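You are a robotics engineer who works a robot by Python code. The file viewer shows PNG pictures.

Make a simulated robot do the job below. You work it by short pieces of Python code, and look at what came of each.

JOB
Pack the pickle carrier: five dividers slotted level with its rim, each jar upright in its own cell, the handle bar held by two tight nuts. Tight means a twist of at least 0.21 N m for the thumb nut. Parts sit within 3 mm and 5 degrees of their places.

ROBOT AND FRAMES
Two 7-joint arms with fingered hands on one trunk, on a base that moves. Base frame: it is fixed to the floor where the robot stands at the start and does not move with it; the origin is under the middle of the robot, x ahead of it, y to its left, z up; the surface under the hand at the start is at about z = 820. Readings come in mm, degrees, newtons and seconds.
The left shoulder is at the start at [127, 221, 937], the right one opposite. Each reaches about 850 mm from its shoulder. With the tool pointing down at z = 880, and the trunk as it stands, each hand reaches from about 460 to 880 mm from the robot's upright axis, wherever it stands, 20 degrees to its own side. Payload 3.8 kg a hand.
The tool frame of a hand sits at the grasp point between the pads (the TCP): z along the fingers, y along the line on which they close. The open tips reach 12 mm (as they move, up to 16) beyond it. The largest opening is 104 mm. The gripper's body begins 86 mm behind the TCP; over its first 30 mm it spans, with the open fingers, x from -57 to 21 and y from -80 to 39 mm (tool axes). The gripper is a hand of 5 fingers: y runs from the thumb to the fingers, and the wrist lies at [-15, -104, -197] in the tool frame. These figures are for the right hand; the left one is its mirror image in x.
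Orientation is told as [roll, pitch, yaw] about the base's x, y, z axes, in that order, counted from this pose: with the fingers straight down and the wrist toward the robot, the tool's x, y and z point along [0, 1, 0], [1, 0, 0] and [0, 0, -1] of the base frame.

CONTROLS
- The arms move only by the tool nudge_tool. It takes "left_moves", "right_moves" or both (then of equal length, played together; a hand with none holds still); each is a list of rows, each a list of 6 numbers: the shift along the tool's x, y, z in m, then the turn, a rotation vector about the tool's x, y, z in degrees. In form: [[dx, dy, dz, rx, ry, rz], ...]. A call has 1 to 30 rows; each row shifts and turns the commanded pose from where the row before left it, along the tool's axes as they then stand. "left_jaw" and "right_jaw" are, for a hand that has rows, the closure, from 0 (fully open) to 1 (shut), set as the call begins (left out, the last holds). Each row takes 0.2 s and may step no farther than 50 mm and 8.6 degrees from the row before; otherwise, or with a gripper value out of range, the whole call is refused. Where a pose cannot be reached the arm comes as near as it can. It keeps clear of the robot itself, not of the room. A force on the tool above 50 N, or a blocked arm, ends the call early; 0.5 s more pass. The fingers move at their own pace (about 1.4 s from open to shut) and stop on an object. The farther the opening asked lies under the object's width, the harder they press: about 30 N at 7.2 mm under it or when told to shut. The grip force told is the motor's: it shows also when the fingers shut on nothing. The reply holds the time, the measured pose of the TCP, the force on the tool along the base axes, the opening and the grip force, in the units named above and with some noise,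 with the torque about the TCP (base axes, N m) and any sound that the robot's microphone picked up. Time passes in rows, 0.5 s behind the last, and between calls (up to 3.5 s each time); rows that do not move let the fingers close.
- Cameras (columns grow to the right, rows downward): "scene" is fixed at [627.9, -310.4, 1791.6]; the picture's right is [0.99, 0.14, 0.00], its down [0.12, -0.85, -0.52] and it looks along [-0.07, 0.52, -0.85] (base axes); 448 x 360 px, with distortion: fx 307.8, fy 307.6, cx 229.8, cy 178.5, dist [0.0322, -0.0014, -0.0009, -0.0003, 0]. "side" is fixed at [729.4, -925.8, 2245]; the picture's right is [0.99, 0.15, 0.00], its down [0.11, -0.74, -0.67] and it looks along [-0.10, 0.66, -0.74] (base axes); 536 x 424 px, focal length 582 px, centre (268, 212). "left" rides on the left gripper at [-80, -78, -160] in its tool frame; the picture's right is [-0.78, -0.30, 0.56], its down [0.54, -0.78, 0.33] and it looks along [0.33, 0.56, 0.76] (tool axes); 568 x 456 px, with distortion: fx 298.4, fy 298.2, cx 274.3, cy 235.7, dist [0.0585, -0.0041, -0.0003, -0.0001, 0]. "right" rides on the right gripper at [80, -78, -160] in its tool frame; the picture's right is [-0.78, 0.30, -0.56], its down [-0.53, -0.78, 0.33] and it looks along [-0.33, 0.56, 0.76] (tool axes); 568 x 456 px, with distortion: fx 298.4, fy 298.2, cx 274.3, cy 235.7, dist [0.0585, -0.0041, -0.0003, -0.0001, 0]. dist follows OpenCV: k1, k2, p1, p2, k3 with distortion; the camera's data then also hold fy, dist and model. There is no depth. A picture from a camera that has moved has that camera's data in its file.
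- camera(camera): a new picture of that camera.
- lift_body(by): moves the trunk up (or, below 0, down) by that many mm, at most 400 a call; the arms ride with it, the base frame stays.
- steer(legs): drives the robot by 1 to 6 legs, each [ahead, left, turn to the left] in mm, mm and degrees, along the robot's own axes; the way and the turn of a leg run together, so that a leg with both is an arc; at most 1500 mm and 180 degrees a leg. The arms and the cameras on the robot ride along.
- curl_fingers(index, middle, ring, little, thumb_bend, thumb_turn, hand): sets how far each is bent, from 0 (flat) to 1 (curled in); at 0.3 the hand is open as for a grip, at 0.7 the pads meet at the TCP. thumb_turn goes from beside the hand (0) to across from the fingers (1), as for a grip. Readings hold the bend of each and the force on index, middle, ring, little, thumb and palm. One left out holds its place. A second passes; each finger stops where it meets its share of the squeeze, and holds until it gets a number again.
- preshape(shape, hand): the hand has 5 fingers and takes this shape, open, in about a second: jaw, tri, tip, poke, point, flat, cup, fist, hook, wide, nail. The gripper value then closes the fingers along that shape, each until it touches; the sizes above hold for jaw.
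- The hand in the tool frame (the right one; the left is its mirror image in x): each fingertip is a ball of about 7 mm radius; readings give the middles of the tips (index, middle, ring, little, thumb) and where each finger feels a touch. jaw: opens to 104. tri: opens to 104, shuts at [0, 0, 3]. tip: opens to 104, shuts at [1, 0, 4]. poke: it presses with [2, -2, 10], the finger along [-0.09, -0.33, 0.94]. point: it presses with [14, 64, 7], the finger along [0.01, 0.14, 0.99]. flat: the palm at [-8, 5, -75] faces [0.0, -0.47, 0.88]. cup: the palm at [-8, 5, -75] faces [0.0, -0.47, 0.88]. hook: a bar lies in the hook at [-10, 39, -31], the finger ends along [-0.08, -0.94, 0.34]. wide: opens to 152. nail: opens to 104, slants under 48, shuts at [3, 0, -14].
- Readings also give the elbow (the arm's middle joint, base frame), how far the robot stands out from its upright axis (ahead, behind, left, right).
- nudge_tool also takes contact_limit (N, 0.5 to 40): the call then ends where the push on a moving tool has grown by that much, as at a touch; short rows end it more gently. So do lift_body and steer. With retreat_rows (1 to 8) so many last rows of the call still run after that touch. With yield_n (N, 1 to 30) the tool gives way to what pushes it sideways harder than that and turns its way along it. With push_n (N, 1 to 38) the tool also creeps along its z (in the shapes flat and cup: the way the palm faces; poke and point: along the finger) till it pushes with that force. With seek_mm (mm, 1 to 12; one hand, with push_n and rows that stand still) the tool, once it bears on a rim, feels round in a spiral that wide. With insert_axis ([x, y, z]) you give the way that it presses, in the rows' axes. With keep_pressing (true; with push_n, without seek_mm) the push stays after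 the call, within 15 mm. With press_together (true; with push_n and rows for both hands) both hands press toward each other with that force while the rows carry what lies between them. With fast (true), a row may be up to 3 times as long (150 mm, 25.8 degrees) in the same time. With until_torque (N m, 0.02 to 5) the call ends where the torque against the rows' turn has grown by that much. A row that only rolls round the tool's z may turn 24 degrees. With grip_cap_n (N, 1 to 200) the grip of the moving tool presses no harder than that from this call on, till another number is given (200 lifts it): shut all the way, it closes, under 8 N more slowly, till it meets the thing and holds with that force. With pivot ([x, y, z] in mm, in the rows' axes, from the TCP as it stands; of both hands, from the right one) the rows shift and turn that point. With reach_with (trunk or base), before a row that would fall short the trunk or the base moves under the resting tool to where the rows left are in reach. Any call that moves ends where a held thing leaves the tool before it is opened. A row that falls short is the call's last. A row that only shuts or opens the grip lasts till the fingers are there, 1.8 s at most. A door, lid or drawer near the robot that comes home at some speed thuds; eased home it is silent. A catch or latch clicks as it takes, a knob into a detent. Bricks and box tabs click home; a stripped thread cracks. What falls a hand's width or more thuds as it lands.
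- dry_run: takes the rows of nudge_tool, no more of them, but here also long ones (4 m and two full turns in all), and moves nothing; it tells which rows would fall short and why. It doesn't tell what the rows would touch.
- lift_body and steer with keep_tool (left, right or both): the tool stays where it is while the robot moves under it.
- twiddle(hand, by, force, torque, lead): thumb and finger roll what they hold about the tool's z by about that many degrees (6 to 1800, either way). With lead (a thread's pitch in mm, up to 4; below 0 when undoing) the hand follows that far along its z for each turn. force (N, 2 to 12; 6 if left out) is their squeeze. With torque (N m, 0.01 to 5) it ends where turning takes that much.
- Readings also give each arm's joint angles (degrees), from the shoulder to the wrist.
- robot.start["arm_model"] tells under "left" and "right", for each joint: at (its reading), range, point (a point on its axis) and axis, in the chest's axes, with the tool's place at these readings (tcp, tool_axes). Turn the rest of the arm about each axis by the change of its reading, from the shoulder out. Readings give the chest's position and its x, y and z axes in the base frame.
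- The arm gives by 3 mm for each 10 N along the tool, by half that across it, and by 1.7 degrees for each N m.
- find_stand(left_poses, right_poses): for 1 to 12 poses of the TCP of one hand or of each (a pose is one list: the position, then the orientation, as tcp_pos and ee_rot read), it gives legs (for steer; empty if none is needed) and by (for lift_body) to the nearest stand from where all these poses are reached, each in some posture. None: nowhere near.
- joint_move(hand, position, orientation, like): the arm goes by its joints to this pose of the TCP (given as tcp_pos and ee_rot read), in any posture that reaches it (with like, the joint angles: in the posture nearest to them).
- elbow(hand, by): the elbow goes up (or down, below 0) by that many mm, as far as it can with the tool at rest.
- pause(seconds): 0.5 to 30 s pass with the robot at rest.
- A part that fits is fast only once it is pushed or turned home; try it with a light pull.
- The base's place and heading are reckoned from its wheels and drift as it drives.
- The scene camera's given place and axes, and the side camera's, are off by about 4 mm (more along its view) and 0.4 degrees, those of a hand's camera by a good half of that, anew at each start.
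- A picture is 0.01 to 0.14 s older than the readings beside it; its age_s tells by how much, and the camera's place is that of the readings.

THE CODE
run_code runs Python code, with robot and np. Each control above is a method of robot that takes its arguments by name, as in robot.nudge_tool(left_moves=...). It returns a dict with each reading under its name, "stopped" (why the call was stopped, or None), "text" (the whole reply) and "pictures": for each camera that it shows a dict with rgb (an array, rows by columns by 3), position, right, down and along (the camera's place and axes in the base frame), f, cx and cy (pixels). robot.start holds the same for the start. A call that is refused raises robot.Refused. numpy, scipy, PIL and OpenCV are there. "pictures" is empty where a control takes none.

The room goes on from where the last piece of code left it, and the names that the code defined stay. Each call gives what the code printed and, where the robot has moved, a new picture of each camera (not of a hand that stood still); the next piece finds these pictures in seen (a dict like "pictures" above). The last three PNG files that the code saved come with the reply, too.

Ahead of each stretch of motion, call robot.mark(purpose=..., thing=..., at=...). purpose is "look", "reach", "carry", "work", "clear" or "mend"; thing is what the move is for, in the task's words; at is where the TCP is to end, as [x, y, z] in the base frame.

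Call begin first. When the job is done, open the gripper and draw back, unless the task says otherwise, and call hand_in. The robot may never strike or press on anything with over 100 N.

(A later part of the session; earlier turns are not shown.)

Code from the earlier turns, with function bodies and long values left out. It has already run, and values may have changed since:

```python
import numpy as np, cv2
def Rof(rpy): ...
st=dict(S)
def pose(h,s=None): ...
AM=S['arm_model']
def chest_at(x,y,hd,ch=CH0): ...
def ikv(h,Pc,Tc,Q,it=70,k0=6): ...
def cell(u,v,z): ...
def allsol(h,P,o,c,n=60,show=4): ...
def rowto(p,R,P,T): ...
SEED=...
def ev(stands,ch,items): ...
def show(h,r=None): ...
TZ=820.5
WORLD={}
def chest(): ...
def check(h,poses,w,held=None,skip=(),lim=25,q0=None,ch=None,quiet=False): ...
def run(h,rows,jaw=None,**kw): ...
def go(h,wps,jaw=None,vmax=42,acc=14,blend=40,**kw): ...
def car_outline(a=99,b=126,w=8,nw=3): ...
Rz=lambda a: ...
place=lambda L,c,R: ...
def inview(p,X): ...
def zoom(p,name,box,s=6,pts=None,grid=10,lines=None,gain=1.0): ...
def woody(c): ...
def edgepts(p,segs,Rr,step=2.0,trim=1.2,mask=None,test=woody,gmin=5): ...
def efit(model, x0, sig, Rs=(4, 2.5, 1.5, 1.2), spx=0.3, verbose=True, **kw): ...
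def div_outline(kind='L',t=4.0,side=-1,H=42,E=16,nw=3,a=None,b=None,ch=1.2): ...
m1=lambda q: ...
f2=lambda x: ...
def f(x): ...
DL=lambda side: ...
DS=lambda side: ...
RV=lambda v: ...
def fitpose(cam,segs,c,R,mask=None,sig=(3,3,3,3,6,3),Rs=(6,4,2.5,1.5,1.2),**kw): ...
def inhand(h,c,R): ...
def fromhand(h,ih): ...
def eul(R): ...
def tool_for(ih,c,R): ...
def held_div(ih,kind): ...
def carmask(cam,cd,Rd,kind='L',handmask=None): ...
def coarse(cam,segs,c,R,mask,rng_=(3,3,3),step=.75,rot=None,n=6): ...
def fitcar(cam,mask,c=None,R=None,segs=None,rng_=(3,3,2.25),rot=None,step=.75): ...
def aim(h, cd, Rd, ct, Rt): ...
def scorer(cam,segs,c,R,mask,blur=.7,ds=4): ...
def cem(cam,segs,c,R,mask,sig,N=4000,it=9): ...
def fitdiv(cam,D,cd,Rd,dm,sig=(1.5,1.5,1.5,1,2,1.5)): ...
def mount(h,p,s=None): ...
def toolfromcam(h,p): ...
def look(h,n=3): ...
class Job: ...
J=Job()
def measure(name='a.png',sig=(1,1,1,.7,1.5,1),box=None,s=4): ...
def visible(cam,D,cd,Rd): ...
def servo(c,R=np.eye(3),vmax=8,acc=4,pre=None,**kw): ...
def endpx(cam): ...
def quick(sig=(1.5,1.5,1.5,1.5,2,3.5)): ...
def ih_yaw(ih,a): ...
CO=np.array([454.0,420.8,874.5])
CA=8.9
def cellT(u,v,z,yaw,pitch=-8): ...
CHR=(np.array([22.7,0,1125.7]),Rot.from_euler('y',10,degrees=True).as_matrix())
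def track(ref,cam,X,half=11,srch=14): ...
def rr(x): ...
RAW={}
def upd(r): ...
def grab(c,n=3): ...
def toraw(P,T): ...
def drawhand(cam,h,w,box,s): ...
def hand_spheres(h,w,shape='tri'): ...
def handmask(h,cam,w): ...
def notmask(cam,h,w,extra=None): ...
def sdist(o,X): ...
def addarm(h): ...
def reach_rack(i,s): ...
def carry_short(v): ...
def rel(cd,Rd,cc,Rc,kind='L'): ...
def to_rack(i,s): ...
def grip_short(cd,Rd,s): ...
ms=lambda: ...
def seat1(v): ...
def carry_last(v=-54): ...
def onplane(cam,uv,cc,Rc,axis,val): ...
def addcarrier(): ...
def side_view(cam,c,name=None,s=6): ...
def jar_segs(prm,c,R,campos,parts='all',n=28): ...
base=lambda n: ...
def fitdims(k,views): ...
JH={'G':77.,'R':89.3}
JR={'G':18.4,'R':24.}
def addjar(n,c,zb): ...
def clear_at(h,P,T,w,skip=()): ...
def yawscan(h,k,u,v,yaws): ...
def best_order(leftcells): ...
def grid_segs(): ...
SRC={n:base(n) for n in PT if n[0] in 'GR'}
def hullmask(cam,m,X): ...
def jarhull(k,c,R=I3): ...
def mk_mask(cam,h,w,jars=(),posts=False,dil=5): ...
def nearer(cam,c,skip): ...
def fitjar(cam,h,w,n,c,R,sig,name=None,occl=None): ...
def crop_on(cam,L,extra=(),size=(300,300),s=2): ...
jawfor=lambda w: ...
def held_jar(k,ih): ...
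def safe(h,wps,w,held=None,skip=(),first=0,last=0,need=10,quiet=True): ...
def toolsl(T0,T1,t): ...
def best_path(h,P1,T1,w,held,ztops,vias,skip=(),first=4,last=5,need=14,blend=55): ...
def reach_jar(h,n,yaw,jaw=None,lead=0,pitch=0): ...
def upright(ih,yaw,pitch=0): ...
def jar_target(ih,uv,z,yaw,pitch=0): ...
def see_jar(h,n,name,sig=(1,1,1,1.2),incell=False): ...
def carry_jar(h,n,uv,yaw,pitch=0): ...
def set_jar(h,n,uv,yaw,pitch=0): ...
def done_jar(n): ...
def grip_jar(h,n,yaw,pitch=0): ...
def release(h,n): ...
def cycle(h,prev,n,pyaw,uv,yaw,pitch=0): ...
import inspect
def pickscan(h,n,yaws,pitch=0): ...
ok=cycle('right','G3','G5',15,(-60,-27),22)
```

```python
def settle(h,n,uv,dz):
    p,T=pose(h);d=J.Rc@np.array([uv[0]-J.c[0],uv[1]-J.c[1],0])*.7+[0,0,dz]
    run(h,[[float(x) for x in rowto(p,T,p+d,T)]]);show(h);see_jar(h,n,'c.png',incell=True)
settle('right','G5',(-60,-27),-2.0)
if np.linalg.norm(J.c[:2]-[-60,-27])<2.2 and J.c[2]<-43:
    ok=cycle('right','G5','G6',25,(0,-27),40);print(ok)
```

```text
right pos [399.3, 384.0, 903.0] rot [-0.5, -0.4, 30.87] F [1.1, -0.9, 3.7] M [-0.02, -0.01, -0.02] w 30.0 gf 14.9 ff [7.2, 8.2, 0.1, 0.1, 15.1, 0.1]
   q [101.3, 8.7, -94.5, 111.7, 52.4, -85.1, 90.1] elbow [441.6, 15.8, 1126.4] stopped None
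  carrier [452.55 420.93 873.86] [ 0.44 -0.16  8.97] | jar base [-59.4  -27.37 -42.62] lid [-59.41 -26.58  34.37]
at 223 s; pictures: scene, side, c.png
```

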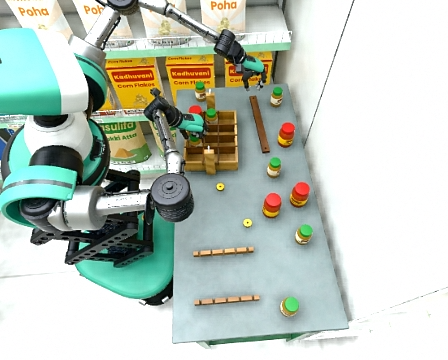

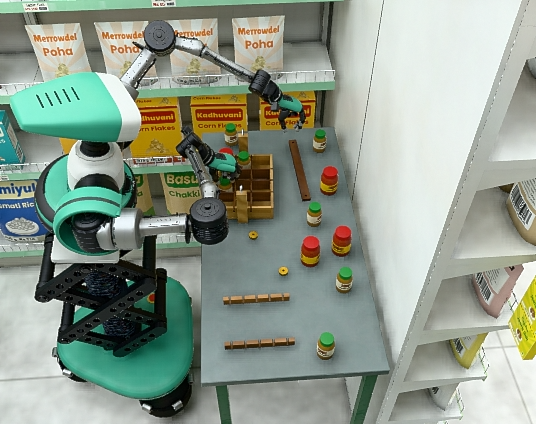

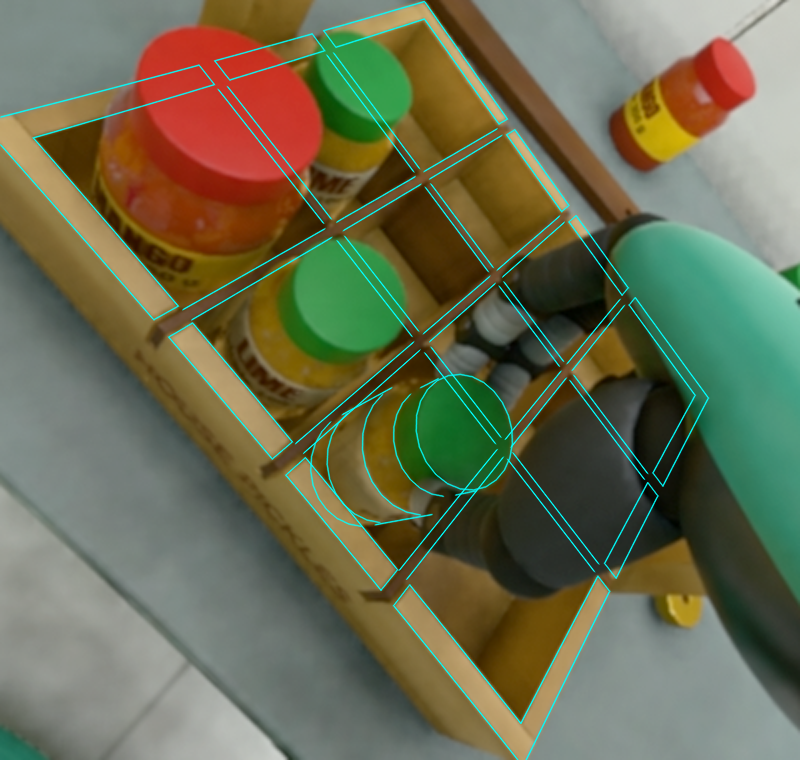

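```python
def set_jar(h,n,uv,yaw,pitch=0):
    Pa,T1=jar_target(J.ih,uv,3,CA+yaw,pitch);Pb,_=jar_target(J.ih,uv,-47,CA+yaw,pitch)
    r=go(h,[(Pa,T1),(Pb,T1)],vmax=5,acc=4,blend=2,contact_limit=3.5);show(h)
    see_jar(h,n,'c.png',incell=True)
    return J.c[2]<-41.5 and np.linalg.norm(J.c[:2]-uv)<2.4
ok=cycle('right','G5','G6',25,(0,-27),40);print(ok)
```

```text
G6 grip clearance (np.float64(62.5), 'table')
  path z 965 n 21 clear 16.5 G5l
right pos [774.5, -141.8, 925.4] rot [0.1, -0.4, 25.37] F [0.0, 0.6, 0.1] M [-0.02, 0.02, 0.0] w 44.2 gf 0.1 ff [0.0, 0.1, 0.0, 0.0, 0.0, 0.1]
   q [93.0, 66.2, -80.1, 66.0, 94.0, -55.6, -13.1] elbow [361.2, -256.6, 1110.4] stopped None
  jar at [ 772.06 -143.49  819.23] vs [ 773.19 -143.98  820.5 ]
right pos [770.7, -146.0, 894.1] rot [0.4, 0.1, 24.67] F [-0.3, 0.1, 1.2] M [0.05, 0.01, -0.02] w 30.4 gf 13.7 ff [6.8, 7.0, 0.0, 0.0, 14.0, 0.0]
   q [92.4, 66.9, -84.5, 66.5, 95.9, -51.5, -13.0] elbow [359.5, -256.1, 1105.5] stopped None
  held: moved [-1.94 -1.23 -0.76] tilt [0.09 0.08] in hand [ 0.05  0.26 73.87]
  path z 999 n 21 clear 18.4 post-1
right pos [458.2, 393.1, 955.1] rot [0.0, 0.1, 49.07] F [-0.6, 0.4, -0.3] M [0.02, 0.02, 0.01] w 29.9 gf 13.4 ff [6.5, 7.0, 0.1, 0.1, 13.6, 0.0]
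   q [103.7, 15.9, -89.1, 104.2, 63.1, -70.3, 59.6] elbow [445.4, -22.7, 1147.7] stopped None
  slip [-1.07 -0.22  0.66]
  carrier [452.56 421.23 872.73] [0.16 0.13 8.87] | jar base [  0.94 -28.55   6.85] lid [  0.73 -26.76  83.83]
STOPPED stopped in row 13 (right hand): the force on the tool changed by as much as was asked; the commanded pose now lies on the row's line, as far along as the tool got
right pos [457.3, 394.2, 903.7] rot [0.9, -0.6, 49.07] F [-0.3, 0.4, -1.4] M [0.0, -0.03, 0.0] w 29.9 gf 14.0 ff [6.8, 7.1, 0.1, 0.0, 13.7, 0.0]
   q [100.5, 16.6, -93.6, 105.2, 57.1, -65.8, 63.0] elbow [448.5, -24.4, 1118.1] stopped stopped in row 13 (right hand): the force on the tool changed by as much as was asked; the commanded pose now lies on the row's line, as far along as the tool got
  carrier [453.92 419.78 872.66] [0.18 0.08 8.85] | jar base [  1.15 -27.06 -44.62] lid [  0.99 -26.61  32.37]
True
at 242 s; pictures: scene, right, side, a.png, b.png, c.png
```

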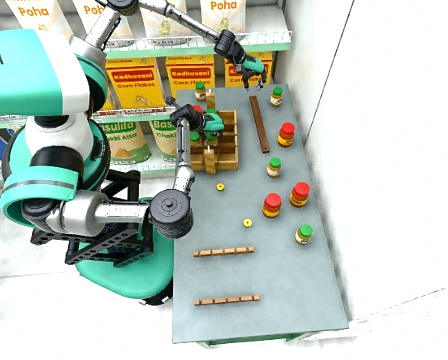

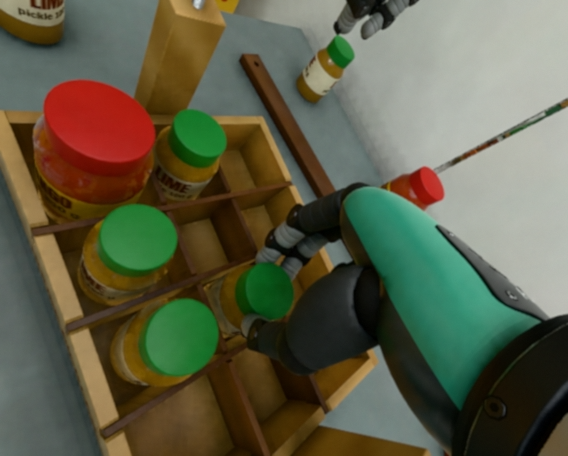

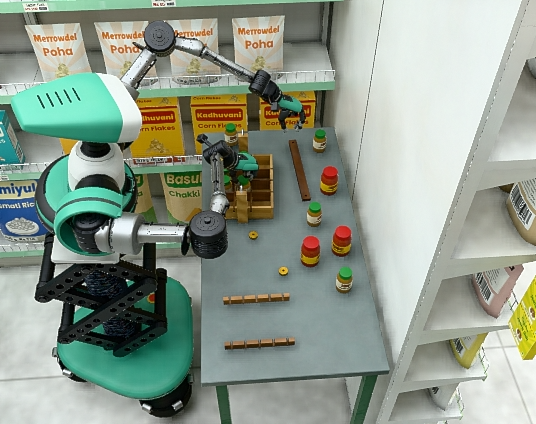

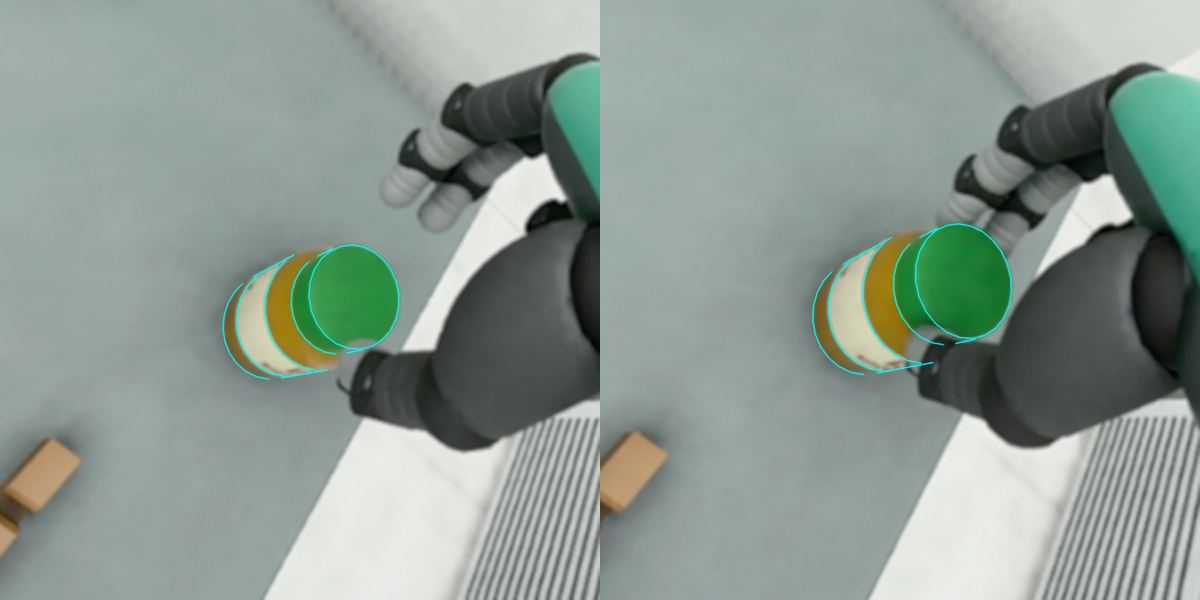

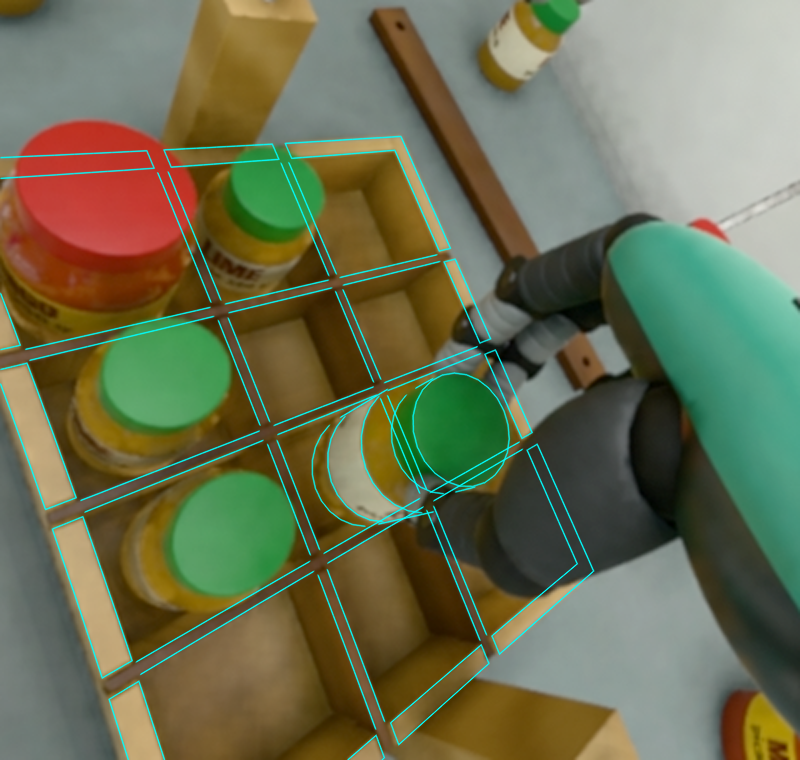

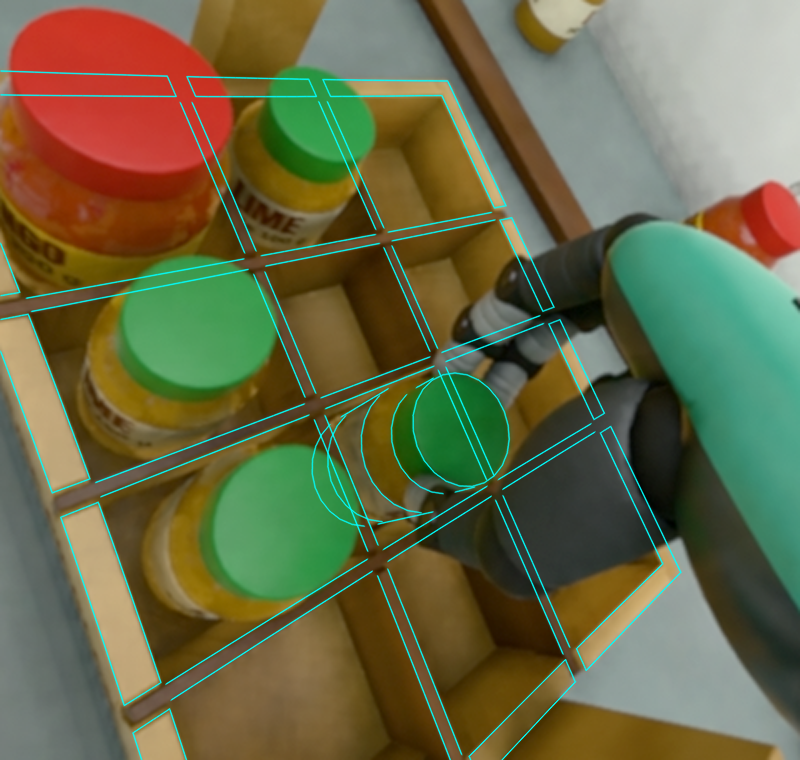

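```python
ok=cycle('right','G6','G4',30,(0,27),40);print(ok)
```

```text
G4 grip clearance (np.float64(40.50556977640761), 'wall')
  path z 965 n 16 clear 18.3 G6l
right pos [809.1, 75.2, 927.2] rot [-0.1, 0.0, 29.87] F [-0.6, 0.8, 0.4] M [-0.01, -0.03, 0.01] w 43.8 gf 0.1 ff [0.0, 0.0, 0.0, 0.1, 0.1, 0.0]
   q [96.4, 39.7, -82.3, 57.4, 82.9, -56.2, 3.0] elbow [431.5, -140.6, 1110.7] stopped None
  jar at [810.89  76.06 818.97] vs [809.92  76.23 820.5 ]
right pos [811.7, 75.4, 891.8] rot [0.1, -0.1, 30.17] F [0.0, -0.2, 0.0] M [0.05, -0.01, -0.03] w 29.9 gf 14.1 ff [7.2, 7.3, 0.0, 0.0, 14.3, 0.1]
   q [94.5, 39.4, -84.9, 56.6, 84.2, -51.9, 2.4] elbow [434.0, -136.2, 1096.7] stopped None
  held: moved [-1.06 -0.38  0.21] tilt [ 0.4  -0.14] in hand [-0.29 -1.29 72.16]
  path z 1014 n 19 clear 17.1 G6l
right pos [449.8, 447.4, 953.9] rot [0.0, 0.0, 49.17] F [0.3, -1.1, -2.2] M [-0.02, 0.0, -0.01] w 28.5 gf 14.8 ff [6.2, 9.3, 0.1, 0.0, 13.9, 0.0]
   q [106.3, 5.5, -90.9, 93.6, 64.9, -68.6, 60.1] elbow [436.7, 30.4, 1151.8] stopped None
  slip [-1.06 -0.88  5.4 ]
  carrier [452.05 420.53 872.88] [0.32 0.25 8.94] | jar base [ 0.39 23.86  1.95] lid [ 1.88 23.63 78.94]
STOPPED stopped in row 13 (right hand): the force on the tool changed by as much as was asked; the commanded pose now lies on the row's line, as far along as the tool got
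right pos [446.5, 452.1, 907.7] rot [-1.2, -0.8, 48.77] F [0.7, -0.6, -0.4] M [0.02, 0.01, -0.04] w 28.4 gf 15.0 ff [6.5, 9.1, 0.0, 0.0, 14.0, 0.0]
   q [103.6, 3.9, -95.8, 93.6, 59.0, -65.9, 64.5] elbow [437.1, 41.1, 1136.5] stopped stopped in row 13 (right hand): the force on the tool changed by as much as was asked; the commanded pose now lies on the row's line, as far along as the tool got
  carrier [452.63 420.57 873.53] [0.31 0.14 8.98] | jar base [  0.31  27.76 -44.63] lid [-0.04 28.26 32.37]
True
at 258 s; pictures: scene, right, side, a.png, b.png, c.png
```

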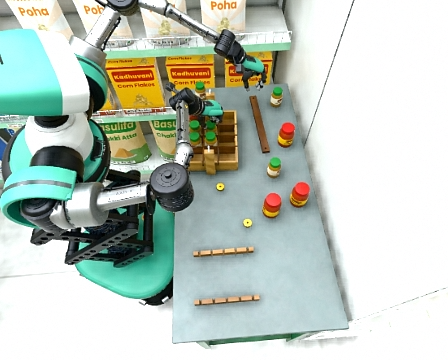

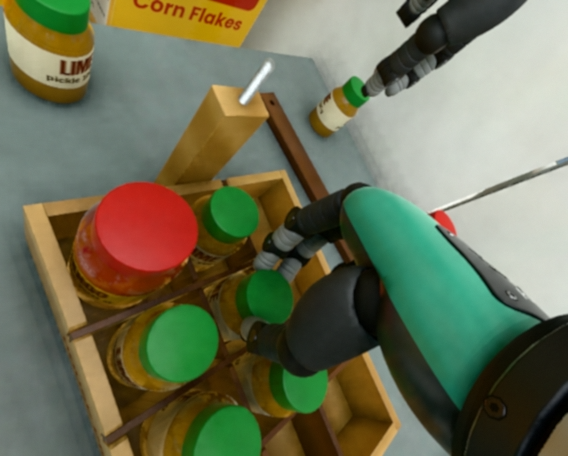

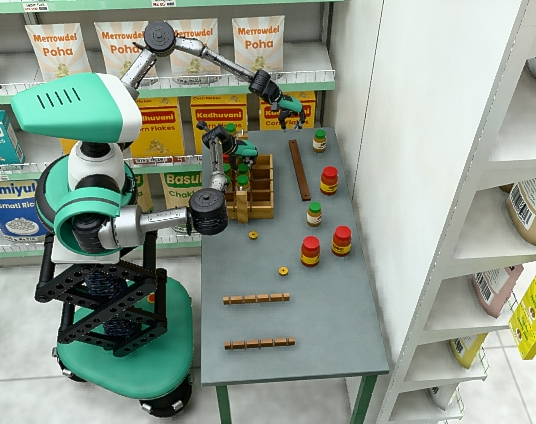

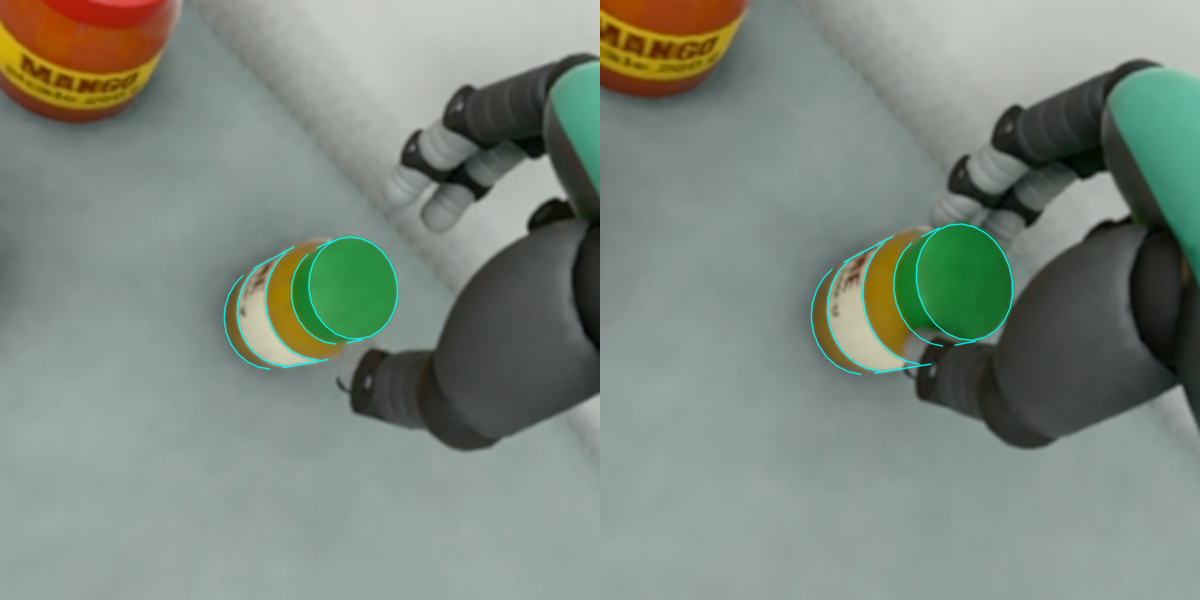

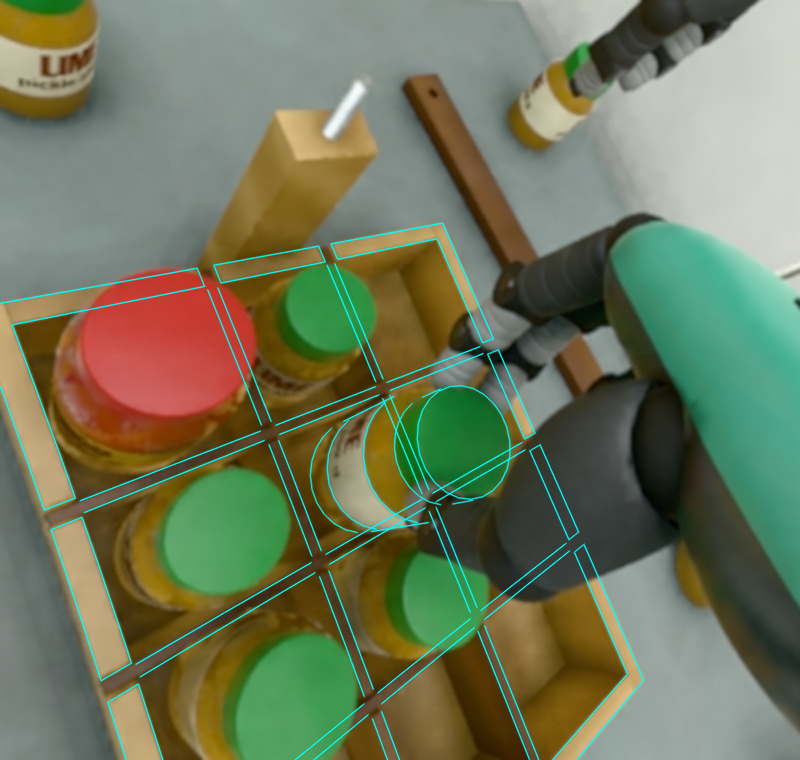

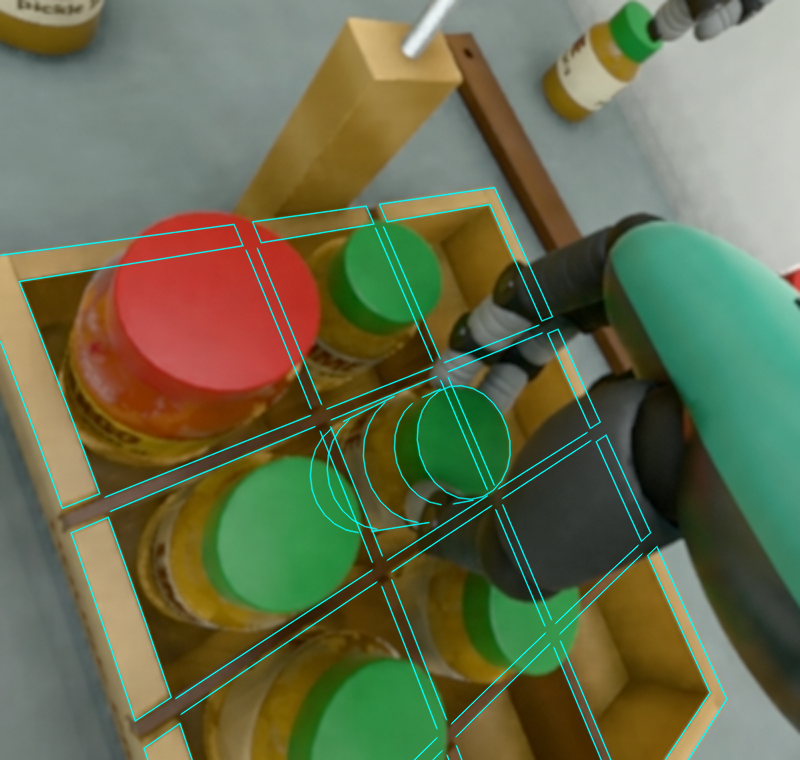

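```python
src=inspect.getsource(grip_jar).replace('JH[k]-3.5','JH[k]-5.8').replace("16 if k=='G' else 20","20 if k=='G' else 24")
GRIP_SRC=src;exec(src)
src=inspect.getsource(best_path).replace("rows=plan(h,wps,vmax=44,acc=11)[0]","rows=plan(h,wps,vmax=44 if held is None else 40,acc=11 if held is None else 9)[0]")
BP_SRC=src;exec(src)
ok=cycle('right','G4','G1',45,(60,27),40);print(ok)
```

```text
G1 grip clearance (np.float64(62.5), 'table')
  path z 965 n 12 clear 21.1 G4l
right pos [701.9, 318.5, 926.3] rot [-0.4, 0.2, 45.27] F [0.0, -0.6, -0.4] M [-0.03, -0.02, 0.0] w 42.8 gf 0.0 ff [0.0, 0.1, 0.0, 0.0, 0.0, 0.0]
   q [99.1, 18.9, -87.6, 64.2, 77.4, -56.3, 18.1] elbow [450.2, -36.4, 1118.3] stopped None
  jar at [700.4  316.97 819.13] vs [700.44 317.15 820.5 ]
right pos [699.5, 317.3, 891.2] rot [0.1, -0.3, 45.17] F [-0.5, -0.9, -0.2] M [0.0, -0.03, 0.01] w 30.3 gf 18.4 ff [8.5, 9.6, 0.0, 0.2, 17.6, 0.0]
   q [96.8, 19.8, -90.1, 65.2, 76.3, -52.0, 19.5] elbow [446.6, -38.4, 1105.1] stopped None
  held: moved [-1.44  0.06  0.82] tilt [-0.05  0.49] in hand [ 0.86 -0.74 70.86]
  path z 999 n 13 clear 23.8 other
right pos [508.3, 457.5, 951.2] rot [-0.4, -0.6, 48.67] F [-0.2, -0.2, -1.4] M [0.02, 0.03, -0.01] w 30.2 gf 17.9 ff [8.7, 9.2, 0.0, 0.0, 17.3, 0.0]
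   q [106.8, 4.2, -92.2, 82.5, 68.0, -63.7, 51.5] elbow [437.3, 40.0, 1146.3] stopped None
  slip [ 1.5  -0.78 -1.71]
  carrier [452.63 419.53 872.58] [0.43 0.27 9.03] | jar base [59.2  27.82  8.43] lid [59.39 28.1  85.43]
STOPPED stopped in row 12 (right hand): the force on the tool changed by as much as was asked; the commanded pose now lies on the row's line, as far along as the tool got
right pos [507.5, 456.6, 900.0] rot [-0.7, -0.9, 49.07] F [-0.8, -0.7, -1.1] M [-0.02, -0.04, 0.0] w 30.2 gf 17.3 ff [8.9, 9.2, 0.0, 0.1, 17.4, 0.0]
   q [101.9, 4.0, -96.0, 82.6, 62.3, -59.5, 53.9] elbow [438.0, 37.1, 1127.7] stopped stopped in row 12 (right hand): the force on the tool changed by as much as was asked; the commanded pose now lies on the row's line, as far along as the tool got
  carrier [451.53 420.16 874.52] [0.48 0.48 9.14] | jar base [ 60.37  28.2  -42.31] lid [59.65 28.5  34.69]
True
at 272 s; pictures: scene, right, side, a.png, b.png, c.png
```

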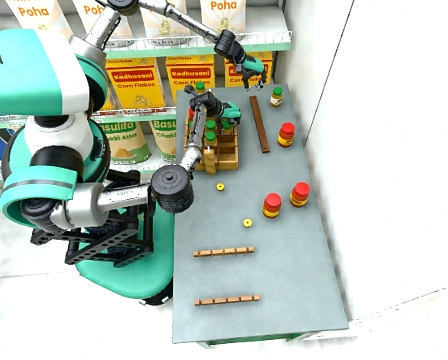

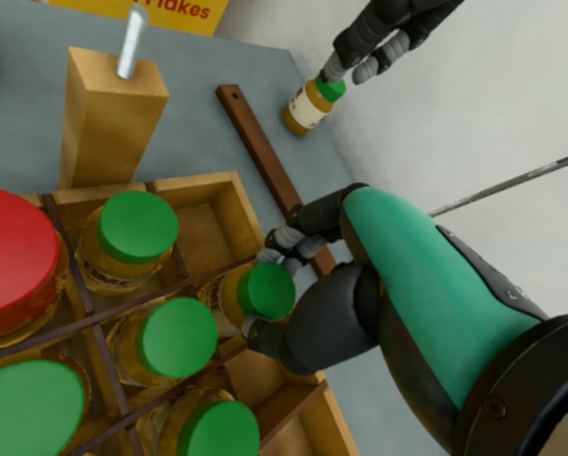

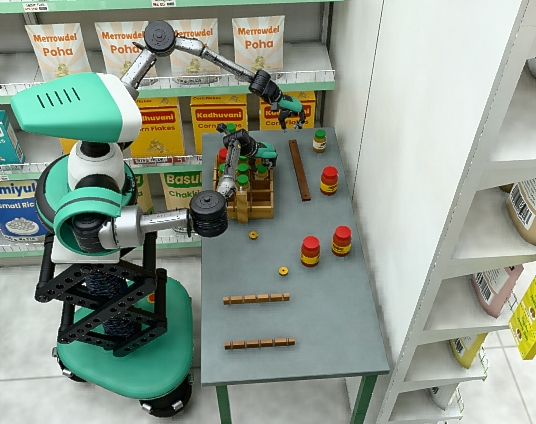

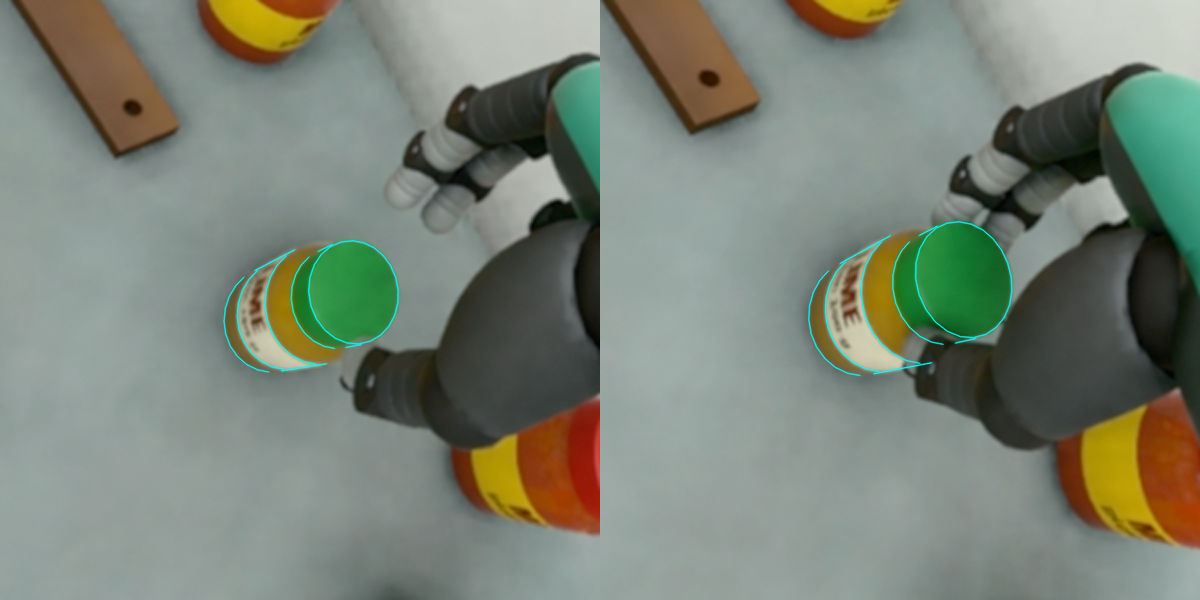

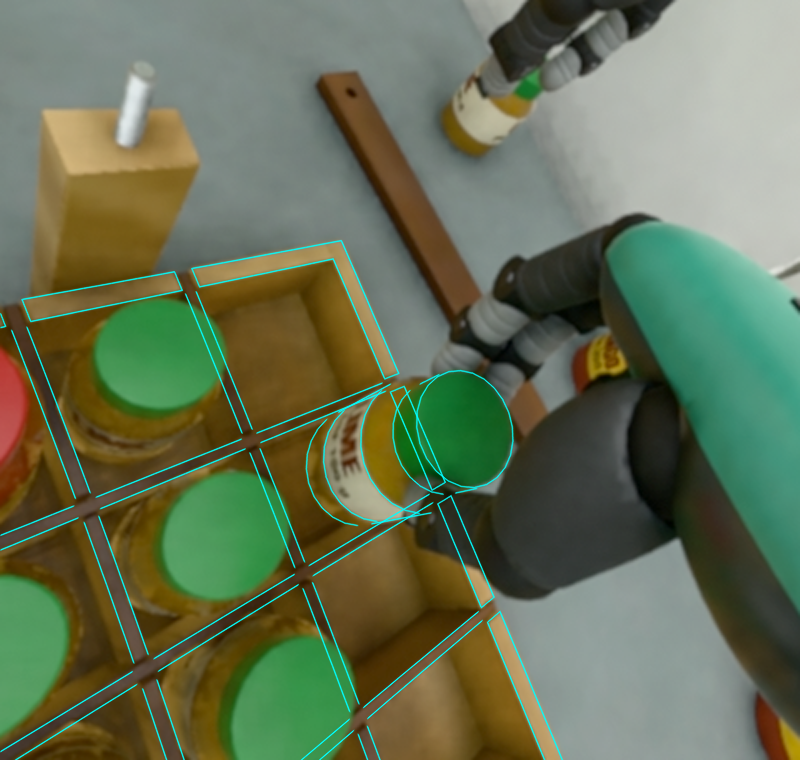

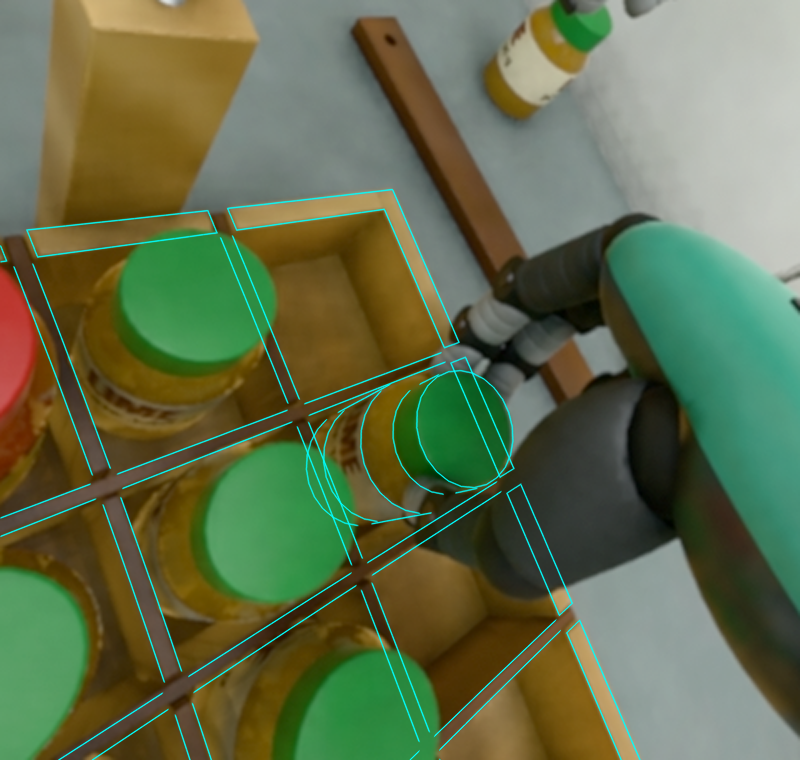

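```python
addarm('left')
ih=(np.array([0,0,83.5]),Rof([0,0,45]).T)
for yaw in (30,40,50):
    P1,T1=jar_target(ih,(60,87),8,CA+yaw);P0,_=jar_target(ih,(60,87),-45,CA+yaw)
    print(yaw);check('right',[(P1+[0,0,z],T1) for z in (50,25,0)]+[(P0,T1)],56,None,lim=30)
P1,T1=jar_target(ih,(60,87),8,CA+40);Pg=SRC['R2']+[0,0,83.5]
check('right',[(Pg+(P1-Pg)*t*np.array([1,1,0])+[0,0,105],T1) for t in np.linspace(0,1,12)],48,held_jar('R',ih),lim=30,skip=('R2','R2l'))
```

```text
30
4 rows; q [103. -11. -95.  66.  63. -65.  61.] elbow [ 405.  111. 1131.] margin (11, 2, 0) err 0.0 near {'other': (-10.5, 0, (-36, 15, -90)), 'wu1': (27.7, 3, (-10, 35, 4)), 'wv1': (28.5, 3, (7, 35, 4)), 'D+': (28.2, 3, (0, -35, 3)), 'G2': (18.2, 3, (0, -35, 3)), 'G2l': (6.5, 3, (0, -35, 3)), 'G4': (28.7, 3, (0, -35, 3)), 'G4l': (23.7, 3, (0, -36, -5))}
40
4 rows; q [102.  -9. -94.  67.  67. -60.  50.] elbow [ 411.  100. 1128.] margin (14, 2, 0) err 0.0 near {'other': (-10.0, 0, (-36, 15, -90)), 'wu1': (27.8, 3, (-10, 35, 4)), 'wv1': (27.9, 3, (7, 35, 4)), 'D+': (28.3, 3, (0, -35, 3)), 'G2': (20.8, 3, (0, -35, 3)), 'G2l': (12.1, 3, (0, -35, 3)), 'G4': (27.2, 3, (0, -35, 3)), 'G4l': (21.8, 3, (0, -36, -5))}
50
4 rows; q [101.  -7. -93.  66.  71. -56.  36.] elbow [ 415.   92. 1123.] margin (15, 2, 0) err 0.0 near {'other': (-13.0, 0, (-36, -10, -104)), 'wu1': (28.0, 3, (-10, 35, 4)), 'wv1': (27.7, 3, (7, 35, 4)), 'D+': (28.6, 3, (0, -35, 3)), 'X+': (29.5, 3, (0, -35, 3)), 'G2': (24.5, 3, (0, -35, 3)), 'G2l': (18.1, 3, (0, -35, 3)), 'G4': (27.2, 3, (0, -35, 3)), 'G4l': (21.7, 3, (0, -36, -5))}
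12 rows; q [112.  -9. -89.  64.  76. -66.  44.] elbow [ 404.  101. 1178.] margin (14, 2, 11) err 0.0 near {'other': (-7.7, 10, (-17, 15, -90)), 'post1': (28.9, 11, (25, -1, 80)), 'G2l': (23.3, 11, (13, -21, 80))}
at 272 s; pictures: none, as the robot has not moved
```

```python
def yl(*ys): return [[0,0,y] for y in ys]
zG=TZ+71;zR=TZ+83.5
IT={
'R2':('r',[*SRC['R2'][:2],zR],yl(15,30,45)),
'c60,87':('r',cell(60,87,39),yl(CA+40,CA+50)),
'c60,87h':('r',cell(60,87,110),yl(CA+40,CA+50)),
'R3':('r',[*SRC['R3'][:2],zR],yl(0,15,30,45)),
'c-60,-87':('r',cell(-60,-87,39),yl(CA+50,CA+55)),
'c-60,-87h':('r',cell(-60,-87,130),yl(CA+50,CA+55)),
'nutA_r':('r',[518,228,826],yl(0,20,40,60)),
'nutB_r':('r',[629,102,826],yl(0,20,40,60)),
'nutA_l':('l',[518,228,826],yl(0,-20,-40,-60)),
'studN_r':('r',cell(0,-135,100),yl(20,40,60,80)),
'studF_r':('r',cell(0,135,100),yl(40,60,80,100)),
'studF_l':('l',cell(0,135,100),yl(-40,-20,0,20)),
'G7':('l',[*SRC['G7'][:2],zG],yl(-15,0,15,30)),
'G8':('l',[*SRC['G8'][:2],zG],yl(-15,0,15,30,45,60)),
'R4':('l',[*SRC['R4'][:2],zR],yl(-30,-15,0,15)),
'c60,-27':('l',cell(60,-27,26),yl(CA-40)),
'c0,-87':('l',cell(0,-87,26),yl(CA)),
'c0,-87h':('l',cell(0,-87,110),yl(CA)),
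'c60,-87':('l',cell(60,-87,39),yl(CA-40)),
'barpick':('l',[628,551,830],yl(15.6)),
'barput':('l',cell(0,0,88),yl(CA)),
'barputh':('l',cell(0,0,130),yl(CA)),
}
print(RAW.keys())
print(CHR, chest())
stands=[(46.4,152.4,14.7)]+[(x,y,hd) for x in (46,65) for y in (60,85,110,130) for hd in (5,12,19)]
o=ev(stands,CHR,IT)
print('%-16s'%'', ' '.join('%7s'%k[:7] for k in o))
for i,s in enumerate(stands): print('%-16s'%str(s),' '.join('%7.0f'%o[k][i] for k in o))
```

```text
dict_keys(['stopped', 't', 'left_tcp_pos', 'left_ee_rot', 'left_wrist_force', 'left_moment', 'left_grip_width', 'left_grip_force', 'left_shape', 'left_bend', 'left_finger forces', 'left_fingertips', 'left_joint angles', 'left_elbow', 'right_tcp_pos', 'right_ee_rot', 'right_wrist_force', 'right_moment', 'right_grip_width', 'right_grip_force', 'right_shape', 'right_bend', 'right_finger forces', 'right_fingertips', 'right_joint angles', 'right_elbow', 'trunk travel left (down, up)', 'robot x, y, heading', 'stands out', 'chest position', 'chest axes', "right joints allow a turn about the tool's z of", 'left_mean force', 'right_mean force', 'right_touch', 'stopped in row 9 (right hand)', 'stopped in row 12 (right hand)', 'stopped in row 13 (right hand)'])
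(array([  22.7,    0. , 1125.7]), array([[ 0.98,  0.  ,  0.17],
       [ 0.  ,  1.  ,  0.  ],
       [-0.17,  0.  ,  0.98]])) (array([  60.4,  159.3, 1125.7]), array([[ 0.95, -0.26,  0.17],
       [ 0.26,  0.97,  0.04],
       [-0.17, -0.  ,  0.99]]))
                      R2  c60,87 c60,87h      R3 c-60,-8 c-60,-8  nutA_r  nutB_r studN_r studF_r  nutA_l studF_l      G7      G8      R4 c60,-27  c0,-87 c0,-87h c60,-87 barpick  barput barputh
(46.4, 152.4, 14.7)      58    -437    -386      30    -359    -274      27      43    -292    -388     -77    -355     -60     -12    -160    -999    -999    -955    -999       4    -952    -887
(46, 60, 5)           36    -505    -454     -57    -393    -310      40      54    -340    -472      15    -358     -26      35       4    -417    -999    -902    -984      17    -416    -278
(46, 60, 12)          48    -508    -437     -29    -383    -302      42      51    -333    -448       6    -373    -171      34    -106    -423    -999    -911    -989       8    -927    -864
(46, 60, 19)          57    -484    -427      16    -375    -287      35      44    -320    -432     -28    -366    -198      29    -209    -442    -999    -924    -998       0    -935    -873
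(46, 85, 5)           41    -495    -436     -44    -384    -299      45      57    -331    -453      12    -290       5      29       4    -436    -999    -908    -986      18    -363    -346
(46, 85, 12)          53    -487    -422       1    -380    -297      38      49    -322    -434       3    -359     -89      23    -106    -429    -999    -919    -992       9    -931    -867
(46, 85, 19)          59    -464    -404      23    -375    -281      31      42    -316    -418     -44    -382    -178      17    -198    -465    -999    -934    -999       0    -940    -877
(46, 110, 5)          45    -491    -422     -34    -377    -294      41      55    -325    -439       9    -313       8      19       3    -446    -999    -915    -989      18    -360    -330
(46, 110, 12)         56    -471    -411      12    -376    -284      34      48    -317    -423       1    -336     -45      11    -107    -999    -999    -929    -996       9    -936    -872
(46, 110, 19)         56    -452    -395      30    -364    -273      29      41    -298    -405     -75    -349    -182       5    -216    -999    -999    -944    -999     -24    -946    -882
(46, 130, 5)          48    -482    -414     -23    -374    -290      39      54    -313    -428       6    -296      10      10       2    -999    -999    -922    -992      17    -934    -869
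(46, 130, 12)         57    -453    -401      19    -364    -279      32      47    -311    -404     -27    -303       0       1    -110    -999    -999    -937    -999       8    -941    -877
(46, 130, 19)         55    -450    -387      34    -347    -261      26      40    -303    -398     -98    -326    -135      -4    -218    -999    -999    -954    -999     -26    -952    -888
(65, 60, 5)           39    -524    -449     -39    -386    -305      41      54    -335    -467      17    -334       6      34       8    -404    -999    -904    -442      21    -415    -363
(65, 60, 12)          52    -488    -430       6    -382    -295      38      46    -327    -445       8    -300     -68      37     -55    -394    -999    -912    -985      12    -392    -376
(65, 60, 19)          57    -482    -418      26    -366    -286      32      39    -315    -429       0    -318    -222      32    -171    -443    -999    -923    -993       3    -933    -870
(65, 85, 5)           44    -485    -454     -28    -389    -298      41      52    -324    -455      14    -328      10      32       7    -424    -999    -911    -984      21    -277    -267
(65, 85, 12)          56    -481    -415      16    -375    -284      34      44    -314    -426       5    -339       0      27     -56    -431    -999    -921    -988      12    -932    -867
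(65, 85, 19)          54    -466    -408      32    -366    -280      28      38    -306    -418     -31    -382    -176      21    -175    -451    -999    -933    -997       3    -938    -875
(65, 110, 5)          48    -478    -418       1    -375    -293      37      50    -319    -431      10    -305      12      24       6    -443    -999    -919    -987      21    -330    -319
(65, 110, 12)         59    -472    -406      24    -361    -276      31      43    -309    -415       2    -324       3      15     -61    -999    -999    -931    -992      12    -937    -872
(65, 110, 19)         51    -445    -392      37    -351    -273      27      36    -294    -399     -54    -346    -108       9    -176    -999    -999    -944    -999       2    -945    -881
(65, 130, 5)          51    -467    -403      10    -369    -277      35      49    -312    -420       8    -289      14      16       6    -436    -999    -926    -990      20    -290    -228
(65, 130, 12)         57    -456    -400      28    -362    -277      29      42    -305    -400       0    -281       4       6     -66    -999    -999    -940    -997      11    -943    -877
(65, 130, 19)         49    -436    -376      41    -344    -280      24      35    -289    -393     -80    -324    -106      -1    -180    -999    -999    -955    -999       2    -951    -887
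at 272 s; pictures: none, as the robot has not moved
```

```python
print(WORLD['shelf'],SEED)
cz=lambda u,v,z:cell(u,v,CO[2]+z)
for k,(h,P,o_) in list(IT.items()):
    if P[2]<300: IT[k]=(h,np.array(P)+[0,0,CO[2]],o_)
o=ev(stands,CHR,IT)
print('%-16s'%'', ' '.join('%7s'%k[-7:] for k in o))
for i,s in enumerate(stands): print('%-16s'%str(s),' '.join('%7.0f'%o[k][i] for k in o))
print(RAW['stands out'],RAW['robot x, y, heading'],RAW['trunk travel left (down, up)'])
```

```text
('box', array([-165.31,  758.19, 1000.  ]), 12.3, array([2000.,  100., 1000.])) {'right': [[130, 30, -80, 90, 80, -80, 50], [100, 50, -50, 90, 80, -70, 20]], 'left': [[-20, 115, 40, 90, 100, -50, 20], [0, 115, 50, 110, 90, -70, 40]]}
                      R2  c60,87 c60,87h      R3 -60,-87 60,-87h  nutA_r  nutB_r studN_r studF_r  nutA_l studF_l      G7      G8      R4 c60,-27  c0,-87 c0,-87h c60,-87 barpick  barput barputh
(46.4, 152.4, 14.7)      58      16      15      30      20      22      27      43      30       9     -77     -13     -60     -12    -160      10       6       9       9       4       1       2
(46, 60, 5)           36    -204    -205     -57      23      23      40      54      31    -270      15      33     -26      35       4      31       6       7      28      17       9      11
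(46, 60, 12)          48    -136    -137     -29      32      32      42      51      41    -175       6      33    -171      34    -106      28      11      13      22       8      14      16
(46, 60, 19)          57     -81     -93      16      34      36      35      44      41    -103     -28      31    -198      29    -209      17      14      17      12       0      20      22
(46, 85, 5)           41    -156    -156     -44      28      28      45      57      36    -205      12      24       5      29       4      29       5       6      26      18       7       9
(46, 85, 12)          53    -124    -130       1      35      36      38      49      43    -120       3      20     -89      23    -106      26      11      12      20       9      12      14
(46, 85, 19)          59       5       4      23      29      31      31      42      36     -74     -44      20    -178      17    -198      15      11      14      10       0      18      20
(46, 110, 5)          45    -150    -129     -34      33      33      41      55      41    -163       9      12       8      19       3      23       5       6      25      18       5       7
(46, 110, 12)         56     -30     -39      12      30      32      34      48      39    -104       1       8     -45      11    -107      24      11      12      17       9      11      13
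(46, 110, 19)         56      12      11      30      24      26      29      41      32       4     -75       7    -182       5    -216      13       8      10       8     -24      16      17
(46, 130, 5)          48     -98    -103     -23      32      34      39      54      43    -139       6       2      10      10       2      15       5       6      24      17       4       6
(46, 130, 12)         57       5       5      19      26      28      32      47      36     -47     -27      -2       0       1    -110      16      11      12      15       8       7       8
(46, 130, 19)         55      17      17      34      21      23      26      40      29      10     -98      -3    -135      -4    -218      12       5       8       6     -26       9      10
(65, 60, 5)           39    -201    -191     -39      23      23      41      54      32    -266      17      30       6      34       8      27       2       3      24      21       6       8
(65, 60, 12)          52    -115    -118       6      31      31      38      46      41    -167       8      34     -68      37     -55      32       8       9      25      12      11      12
(65, 60, 19)          57     -57     -67      26      32      34      32      39      37    -101       0      32    -222      32    -171      20      13      15      15       3      16      18
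(65, 85, 5)           44    -154    -155     -28      27      28      41      52      37    -207      14      27      10      32       7      25       1       3      22      21       4       6
(65, 85, 12)          56    -104    -110      16      33      35      34      44      40    -118       5      21       0      27     -56      29       7       8      22      12       9      10
(65, 85, 19)          54       6       5      32      27      29      28      38      33     -59     -31      20    -176      21    -175      18      13      14      12       3      14      16
(65, 110, 5)          48    -139    -142       1      32      33      37      50      41    -166      10      15      12      24       6      22       1       2      20      21       2       4
(65, 110, 12)         59       1       0      24      28      30      31      43      35    -100       2       9       3      15     -61      22       7       8      20      12       7       9
(65, 110, 19)         51      13      12      37      22      24      27      36      29       5     -54       8    -108       9    -176      16      10      13      10       2      13      14
(65, 130, 5)          51     -80     -85      10      29      32      35      49      39    -136       8       5      14      16       6      14       1       3      19      20       1       3
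(65, 130, 12)         57       6       6      28      24      26      29      42      32     -36       0      -1       4       6     -66      14       7       8      17      11       6       8
(65, 130, 19)         49      17      17      41      18      20      24      35      26      10     -80      -2    -106      -1    -180      14       7      10       8       2       8       9
[700.0, 360.0, 462.0, 339.0] [46.4, 152.3, 14.7] [-200.0, 256.0]
at 272 s; pictures: none, as the robot has not moved
```

```python
def ylp(ys,ps=(0,)): return [[0,p,y] for y in ys for p in ps]
IT2={
'R2':('r',[*SRC['R2'][:2],zR],yl(15,30,45)),
'c-60,-87':('r',cz(-60,-87,39),yl(CA+50,CA+55)),
'nutB_r':('r',[629,102,826],yl(20,40)),
'studN_r':('r',cz(0,-135,100),yl(40,60)),
'nutA_l':('l',[518,228,826],yl(0,-20,-40)),
'studF_l':('l',cz(0,135,100),yl(-40,-20,0,20)),
'G7':('l',[*SRC['G7'][:2],zG],yl(0,15,30,45)),
'G8':('l',[*SRC['G8'][:2],zG],yl(0,15,30)),
'R4':('l',[*SRC['R4'][:2],zR],yl(-30,-15,0,15,30)),
'c60,-27':('l',cz(60,-27,26),yl(CA-40)),
'c0,-87':('l',cz(0,-87,26),yl(CA,CA-15)),
'c60,-87':('l',cz(60,-87,39),yl(CA-40)),
'barpick':('l',[628,551,830],yl(15.6)),
'barput':('l',cz(0,0,88),yl(CA)),
'barputh':('l',cz(0,0,130),yl(CA)),
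}
stands=[(x,y,hd) for x in (55,72) for y in (50,70,90,110) for hd in (3,7,11)]
res=[]
for dz in (-60,-30,0,30):
    o=ev(stands,(CHR[0]+[0,0,dz],CHR[1]),IT2);M=np.array(list(o.values())).T
    for s,m in zip(stands,M): res.append((m.min(),dz,s,m))
print('%-22s'%'', ' '.join('%7s'%k[-7:] for k in o))
for m0,dz,s,m in sorted(res,key=lambda r:-r[0])[:14]: print('%-22s'%str((dz,s)),' '.join('%7.0f'%x for x in m))
print(AM['left']['range'])
c=chest_at(65,85,7,CHR)
for k in ('barput','c0,-87','R4','G7','nutA_l'):
    print(k);allsol('left',IT2[k][1],IT2[k][2][1 if k in('R4','G7','nutA_l') else 0],c,show=2)
```

```text
R2 -60,-87  nutB_r studN_r  nutA_l studF_l      G7      G8      R4 c60,-27  c0,-87 c60,-87 barpick  barput barputh
(-60, (55, 50, 3))          32      19      52      26      20      24      10      28      11      30       5      26      30      11      14
(-60, (72, 50, 7))          42      23      43      31      20      26       9      29       7      29       5      25      26      10      14
(-30, (55, 50, 3))          32      19      51      26      21      27       8      31      10      29       5      25      26       9      11
(0, (55, 50, 3))            32      19      50      26      20      29       5      34       8      29       5      25      22       7       9
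(-30, (72, 50, 7))          42      23      44      31      19      29       7      32       7      29       5      25      23       8      11
(30, (55, 70, 3))           36      23      52      30      15      30       4      36       7      28       5      24      18       5       6
(-60, (55, 70, 3))          36      23      49      30      20      24      13      28      10      27       4      24      30       9      12
(0, (72, 50, 7))            42      23      45      31      17      32       4      34       6      29       5      24      19       7       9
(-60, (72, 70, 7))          45      27      41      35      18      27      12      29       7      27       4      24      26       8      12
(0, (55, 70, 3))            36      23      52      30      17      30       8      33       9      27       4      23      22       5       7
(-30, (55, 70, 3))          36      23      50      30      20      27      11      30      10      27       4      23      26       7      10
(30, (72, 70, 7))           45      27      45      35      12      32       4      36       5      27       4      23      15       4       5
(0, (72, 70, 7))            46      27      43      35      14      30       7      34       6      26       4      23      19       5       7
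(-60, (55, 50, 7))          39      24      47      31      19      29       3      31       4      32       8      29      23      13      16
[[-66.0, 170.0], [-23.0, 147.0], [-147.0, 147.0], [2.0, 144.0], [-164.0, 164.0], [-115.0, 115.0], [-172.0, 172.0]]
barput
    [  -5   83   25  139 -114   77 -131] 5 [  84  604 1092]
    [  93   93  -74  139 -112   71 -128] 5 [  78  605 1125]
c0,-87
    [ -27  117   30  141 -124   58  -94] 3 [ 177  576 1222]
    [  62   73  -56  141 -132   81 -113] 3 [ 162  593 1065]
R4
    [ 98  43 -89  55  96 -52 -12] 53 [ 311  515 1110]
    [ 77  35 -43  55  64 -68 -15] 47 [ 318  491 1039]
G7
    [ 94  52 -84  45  86 -51   1] 43 [ 273  548 1101]
    [ 77  47 -43  45  59 -62  -3] 43 [ 280  534 1055]
nutA_l
    [  75   55  -82  125 -135   62 -131] 19 [ 247  554 1043]
    [ 36  39 -39 125  34 -80  26] 19 [202 494 913]
at 272 s; pictures: none, as the robot has not moved
```

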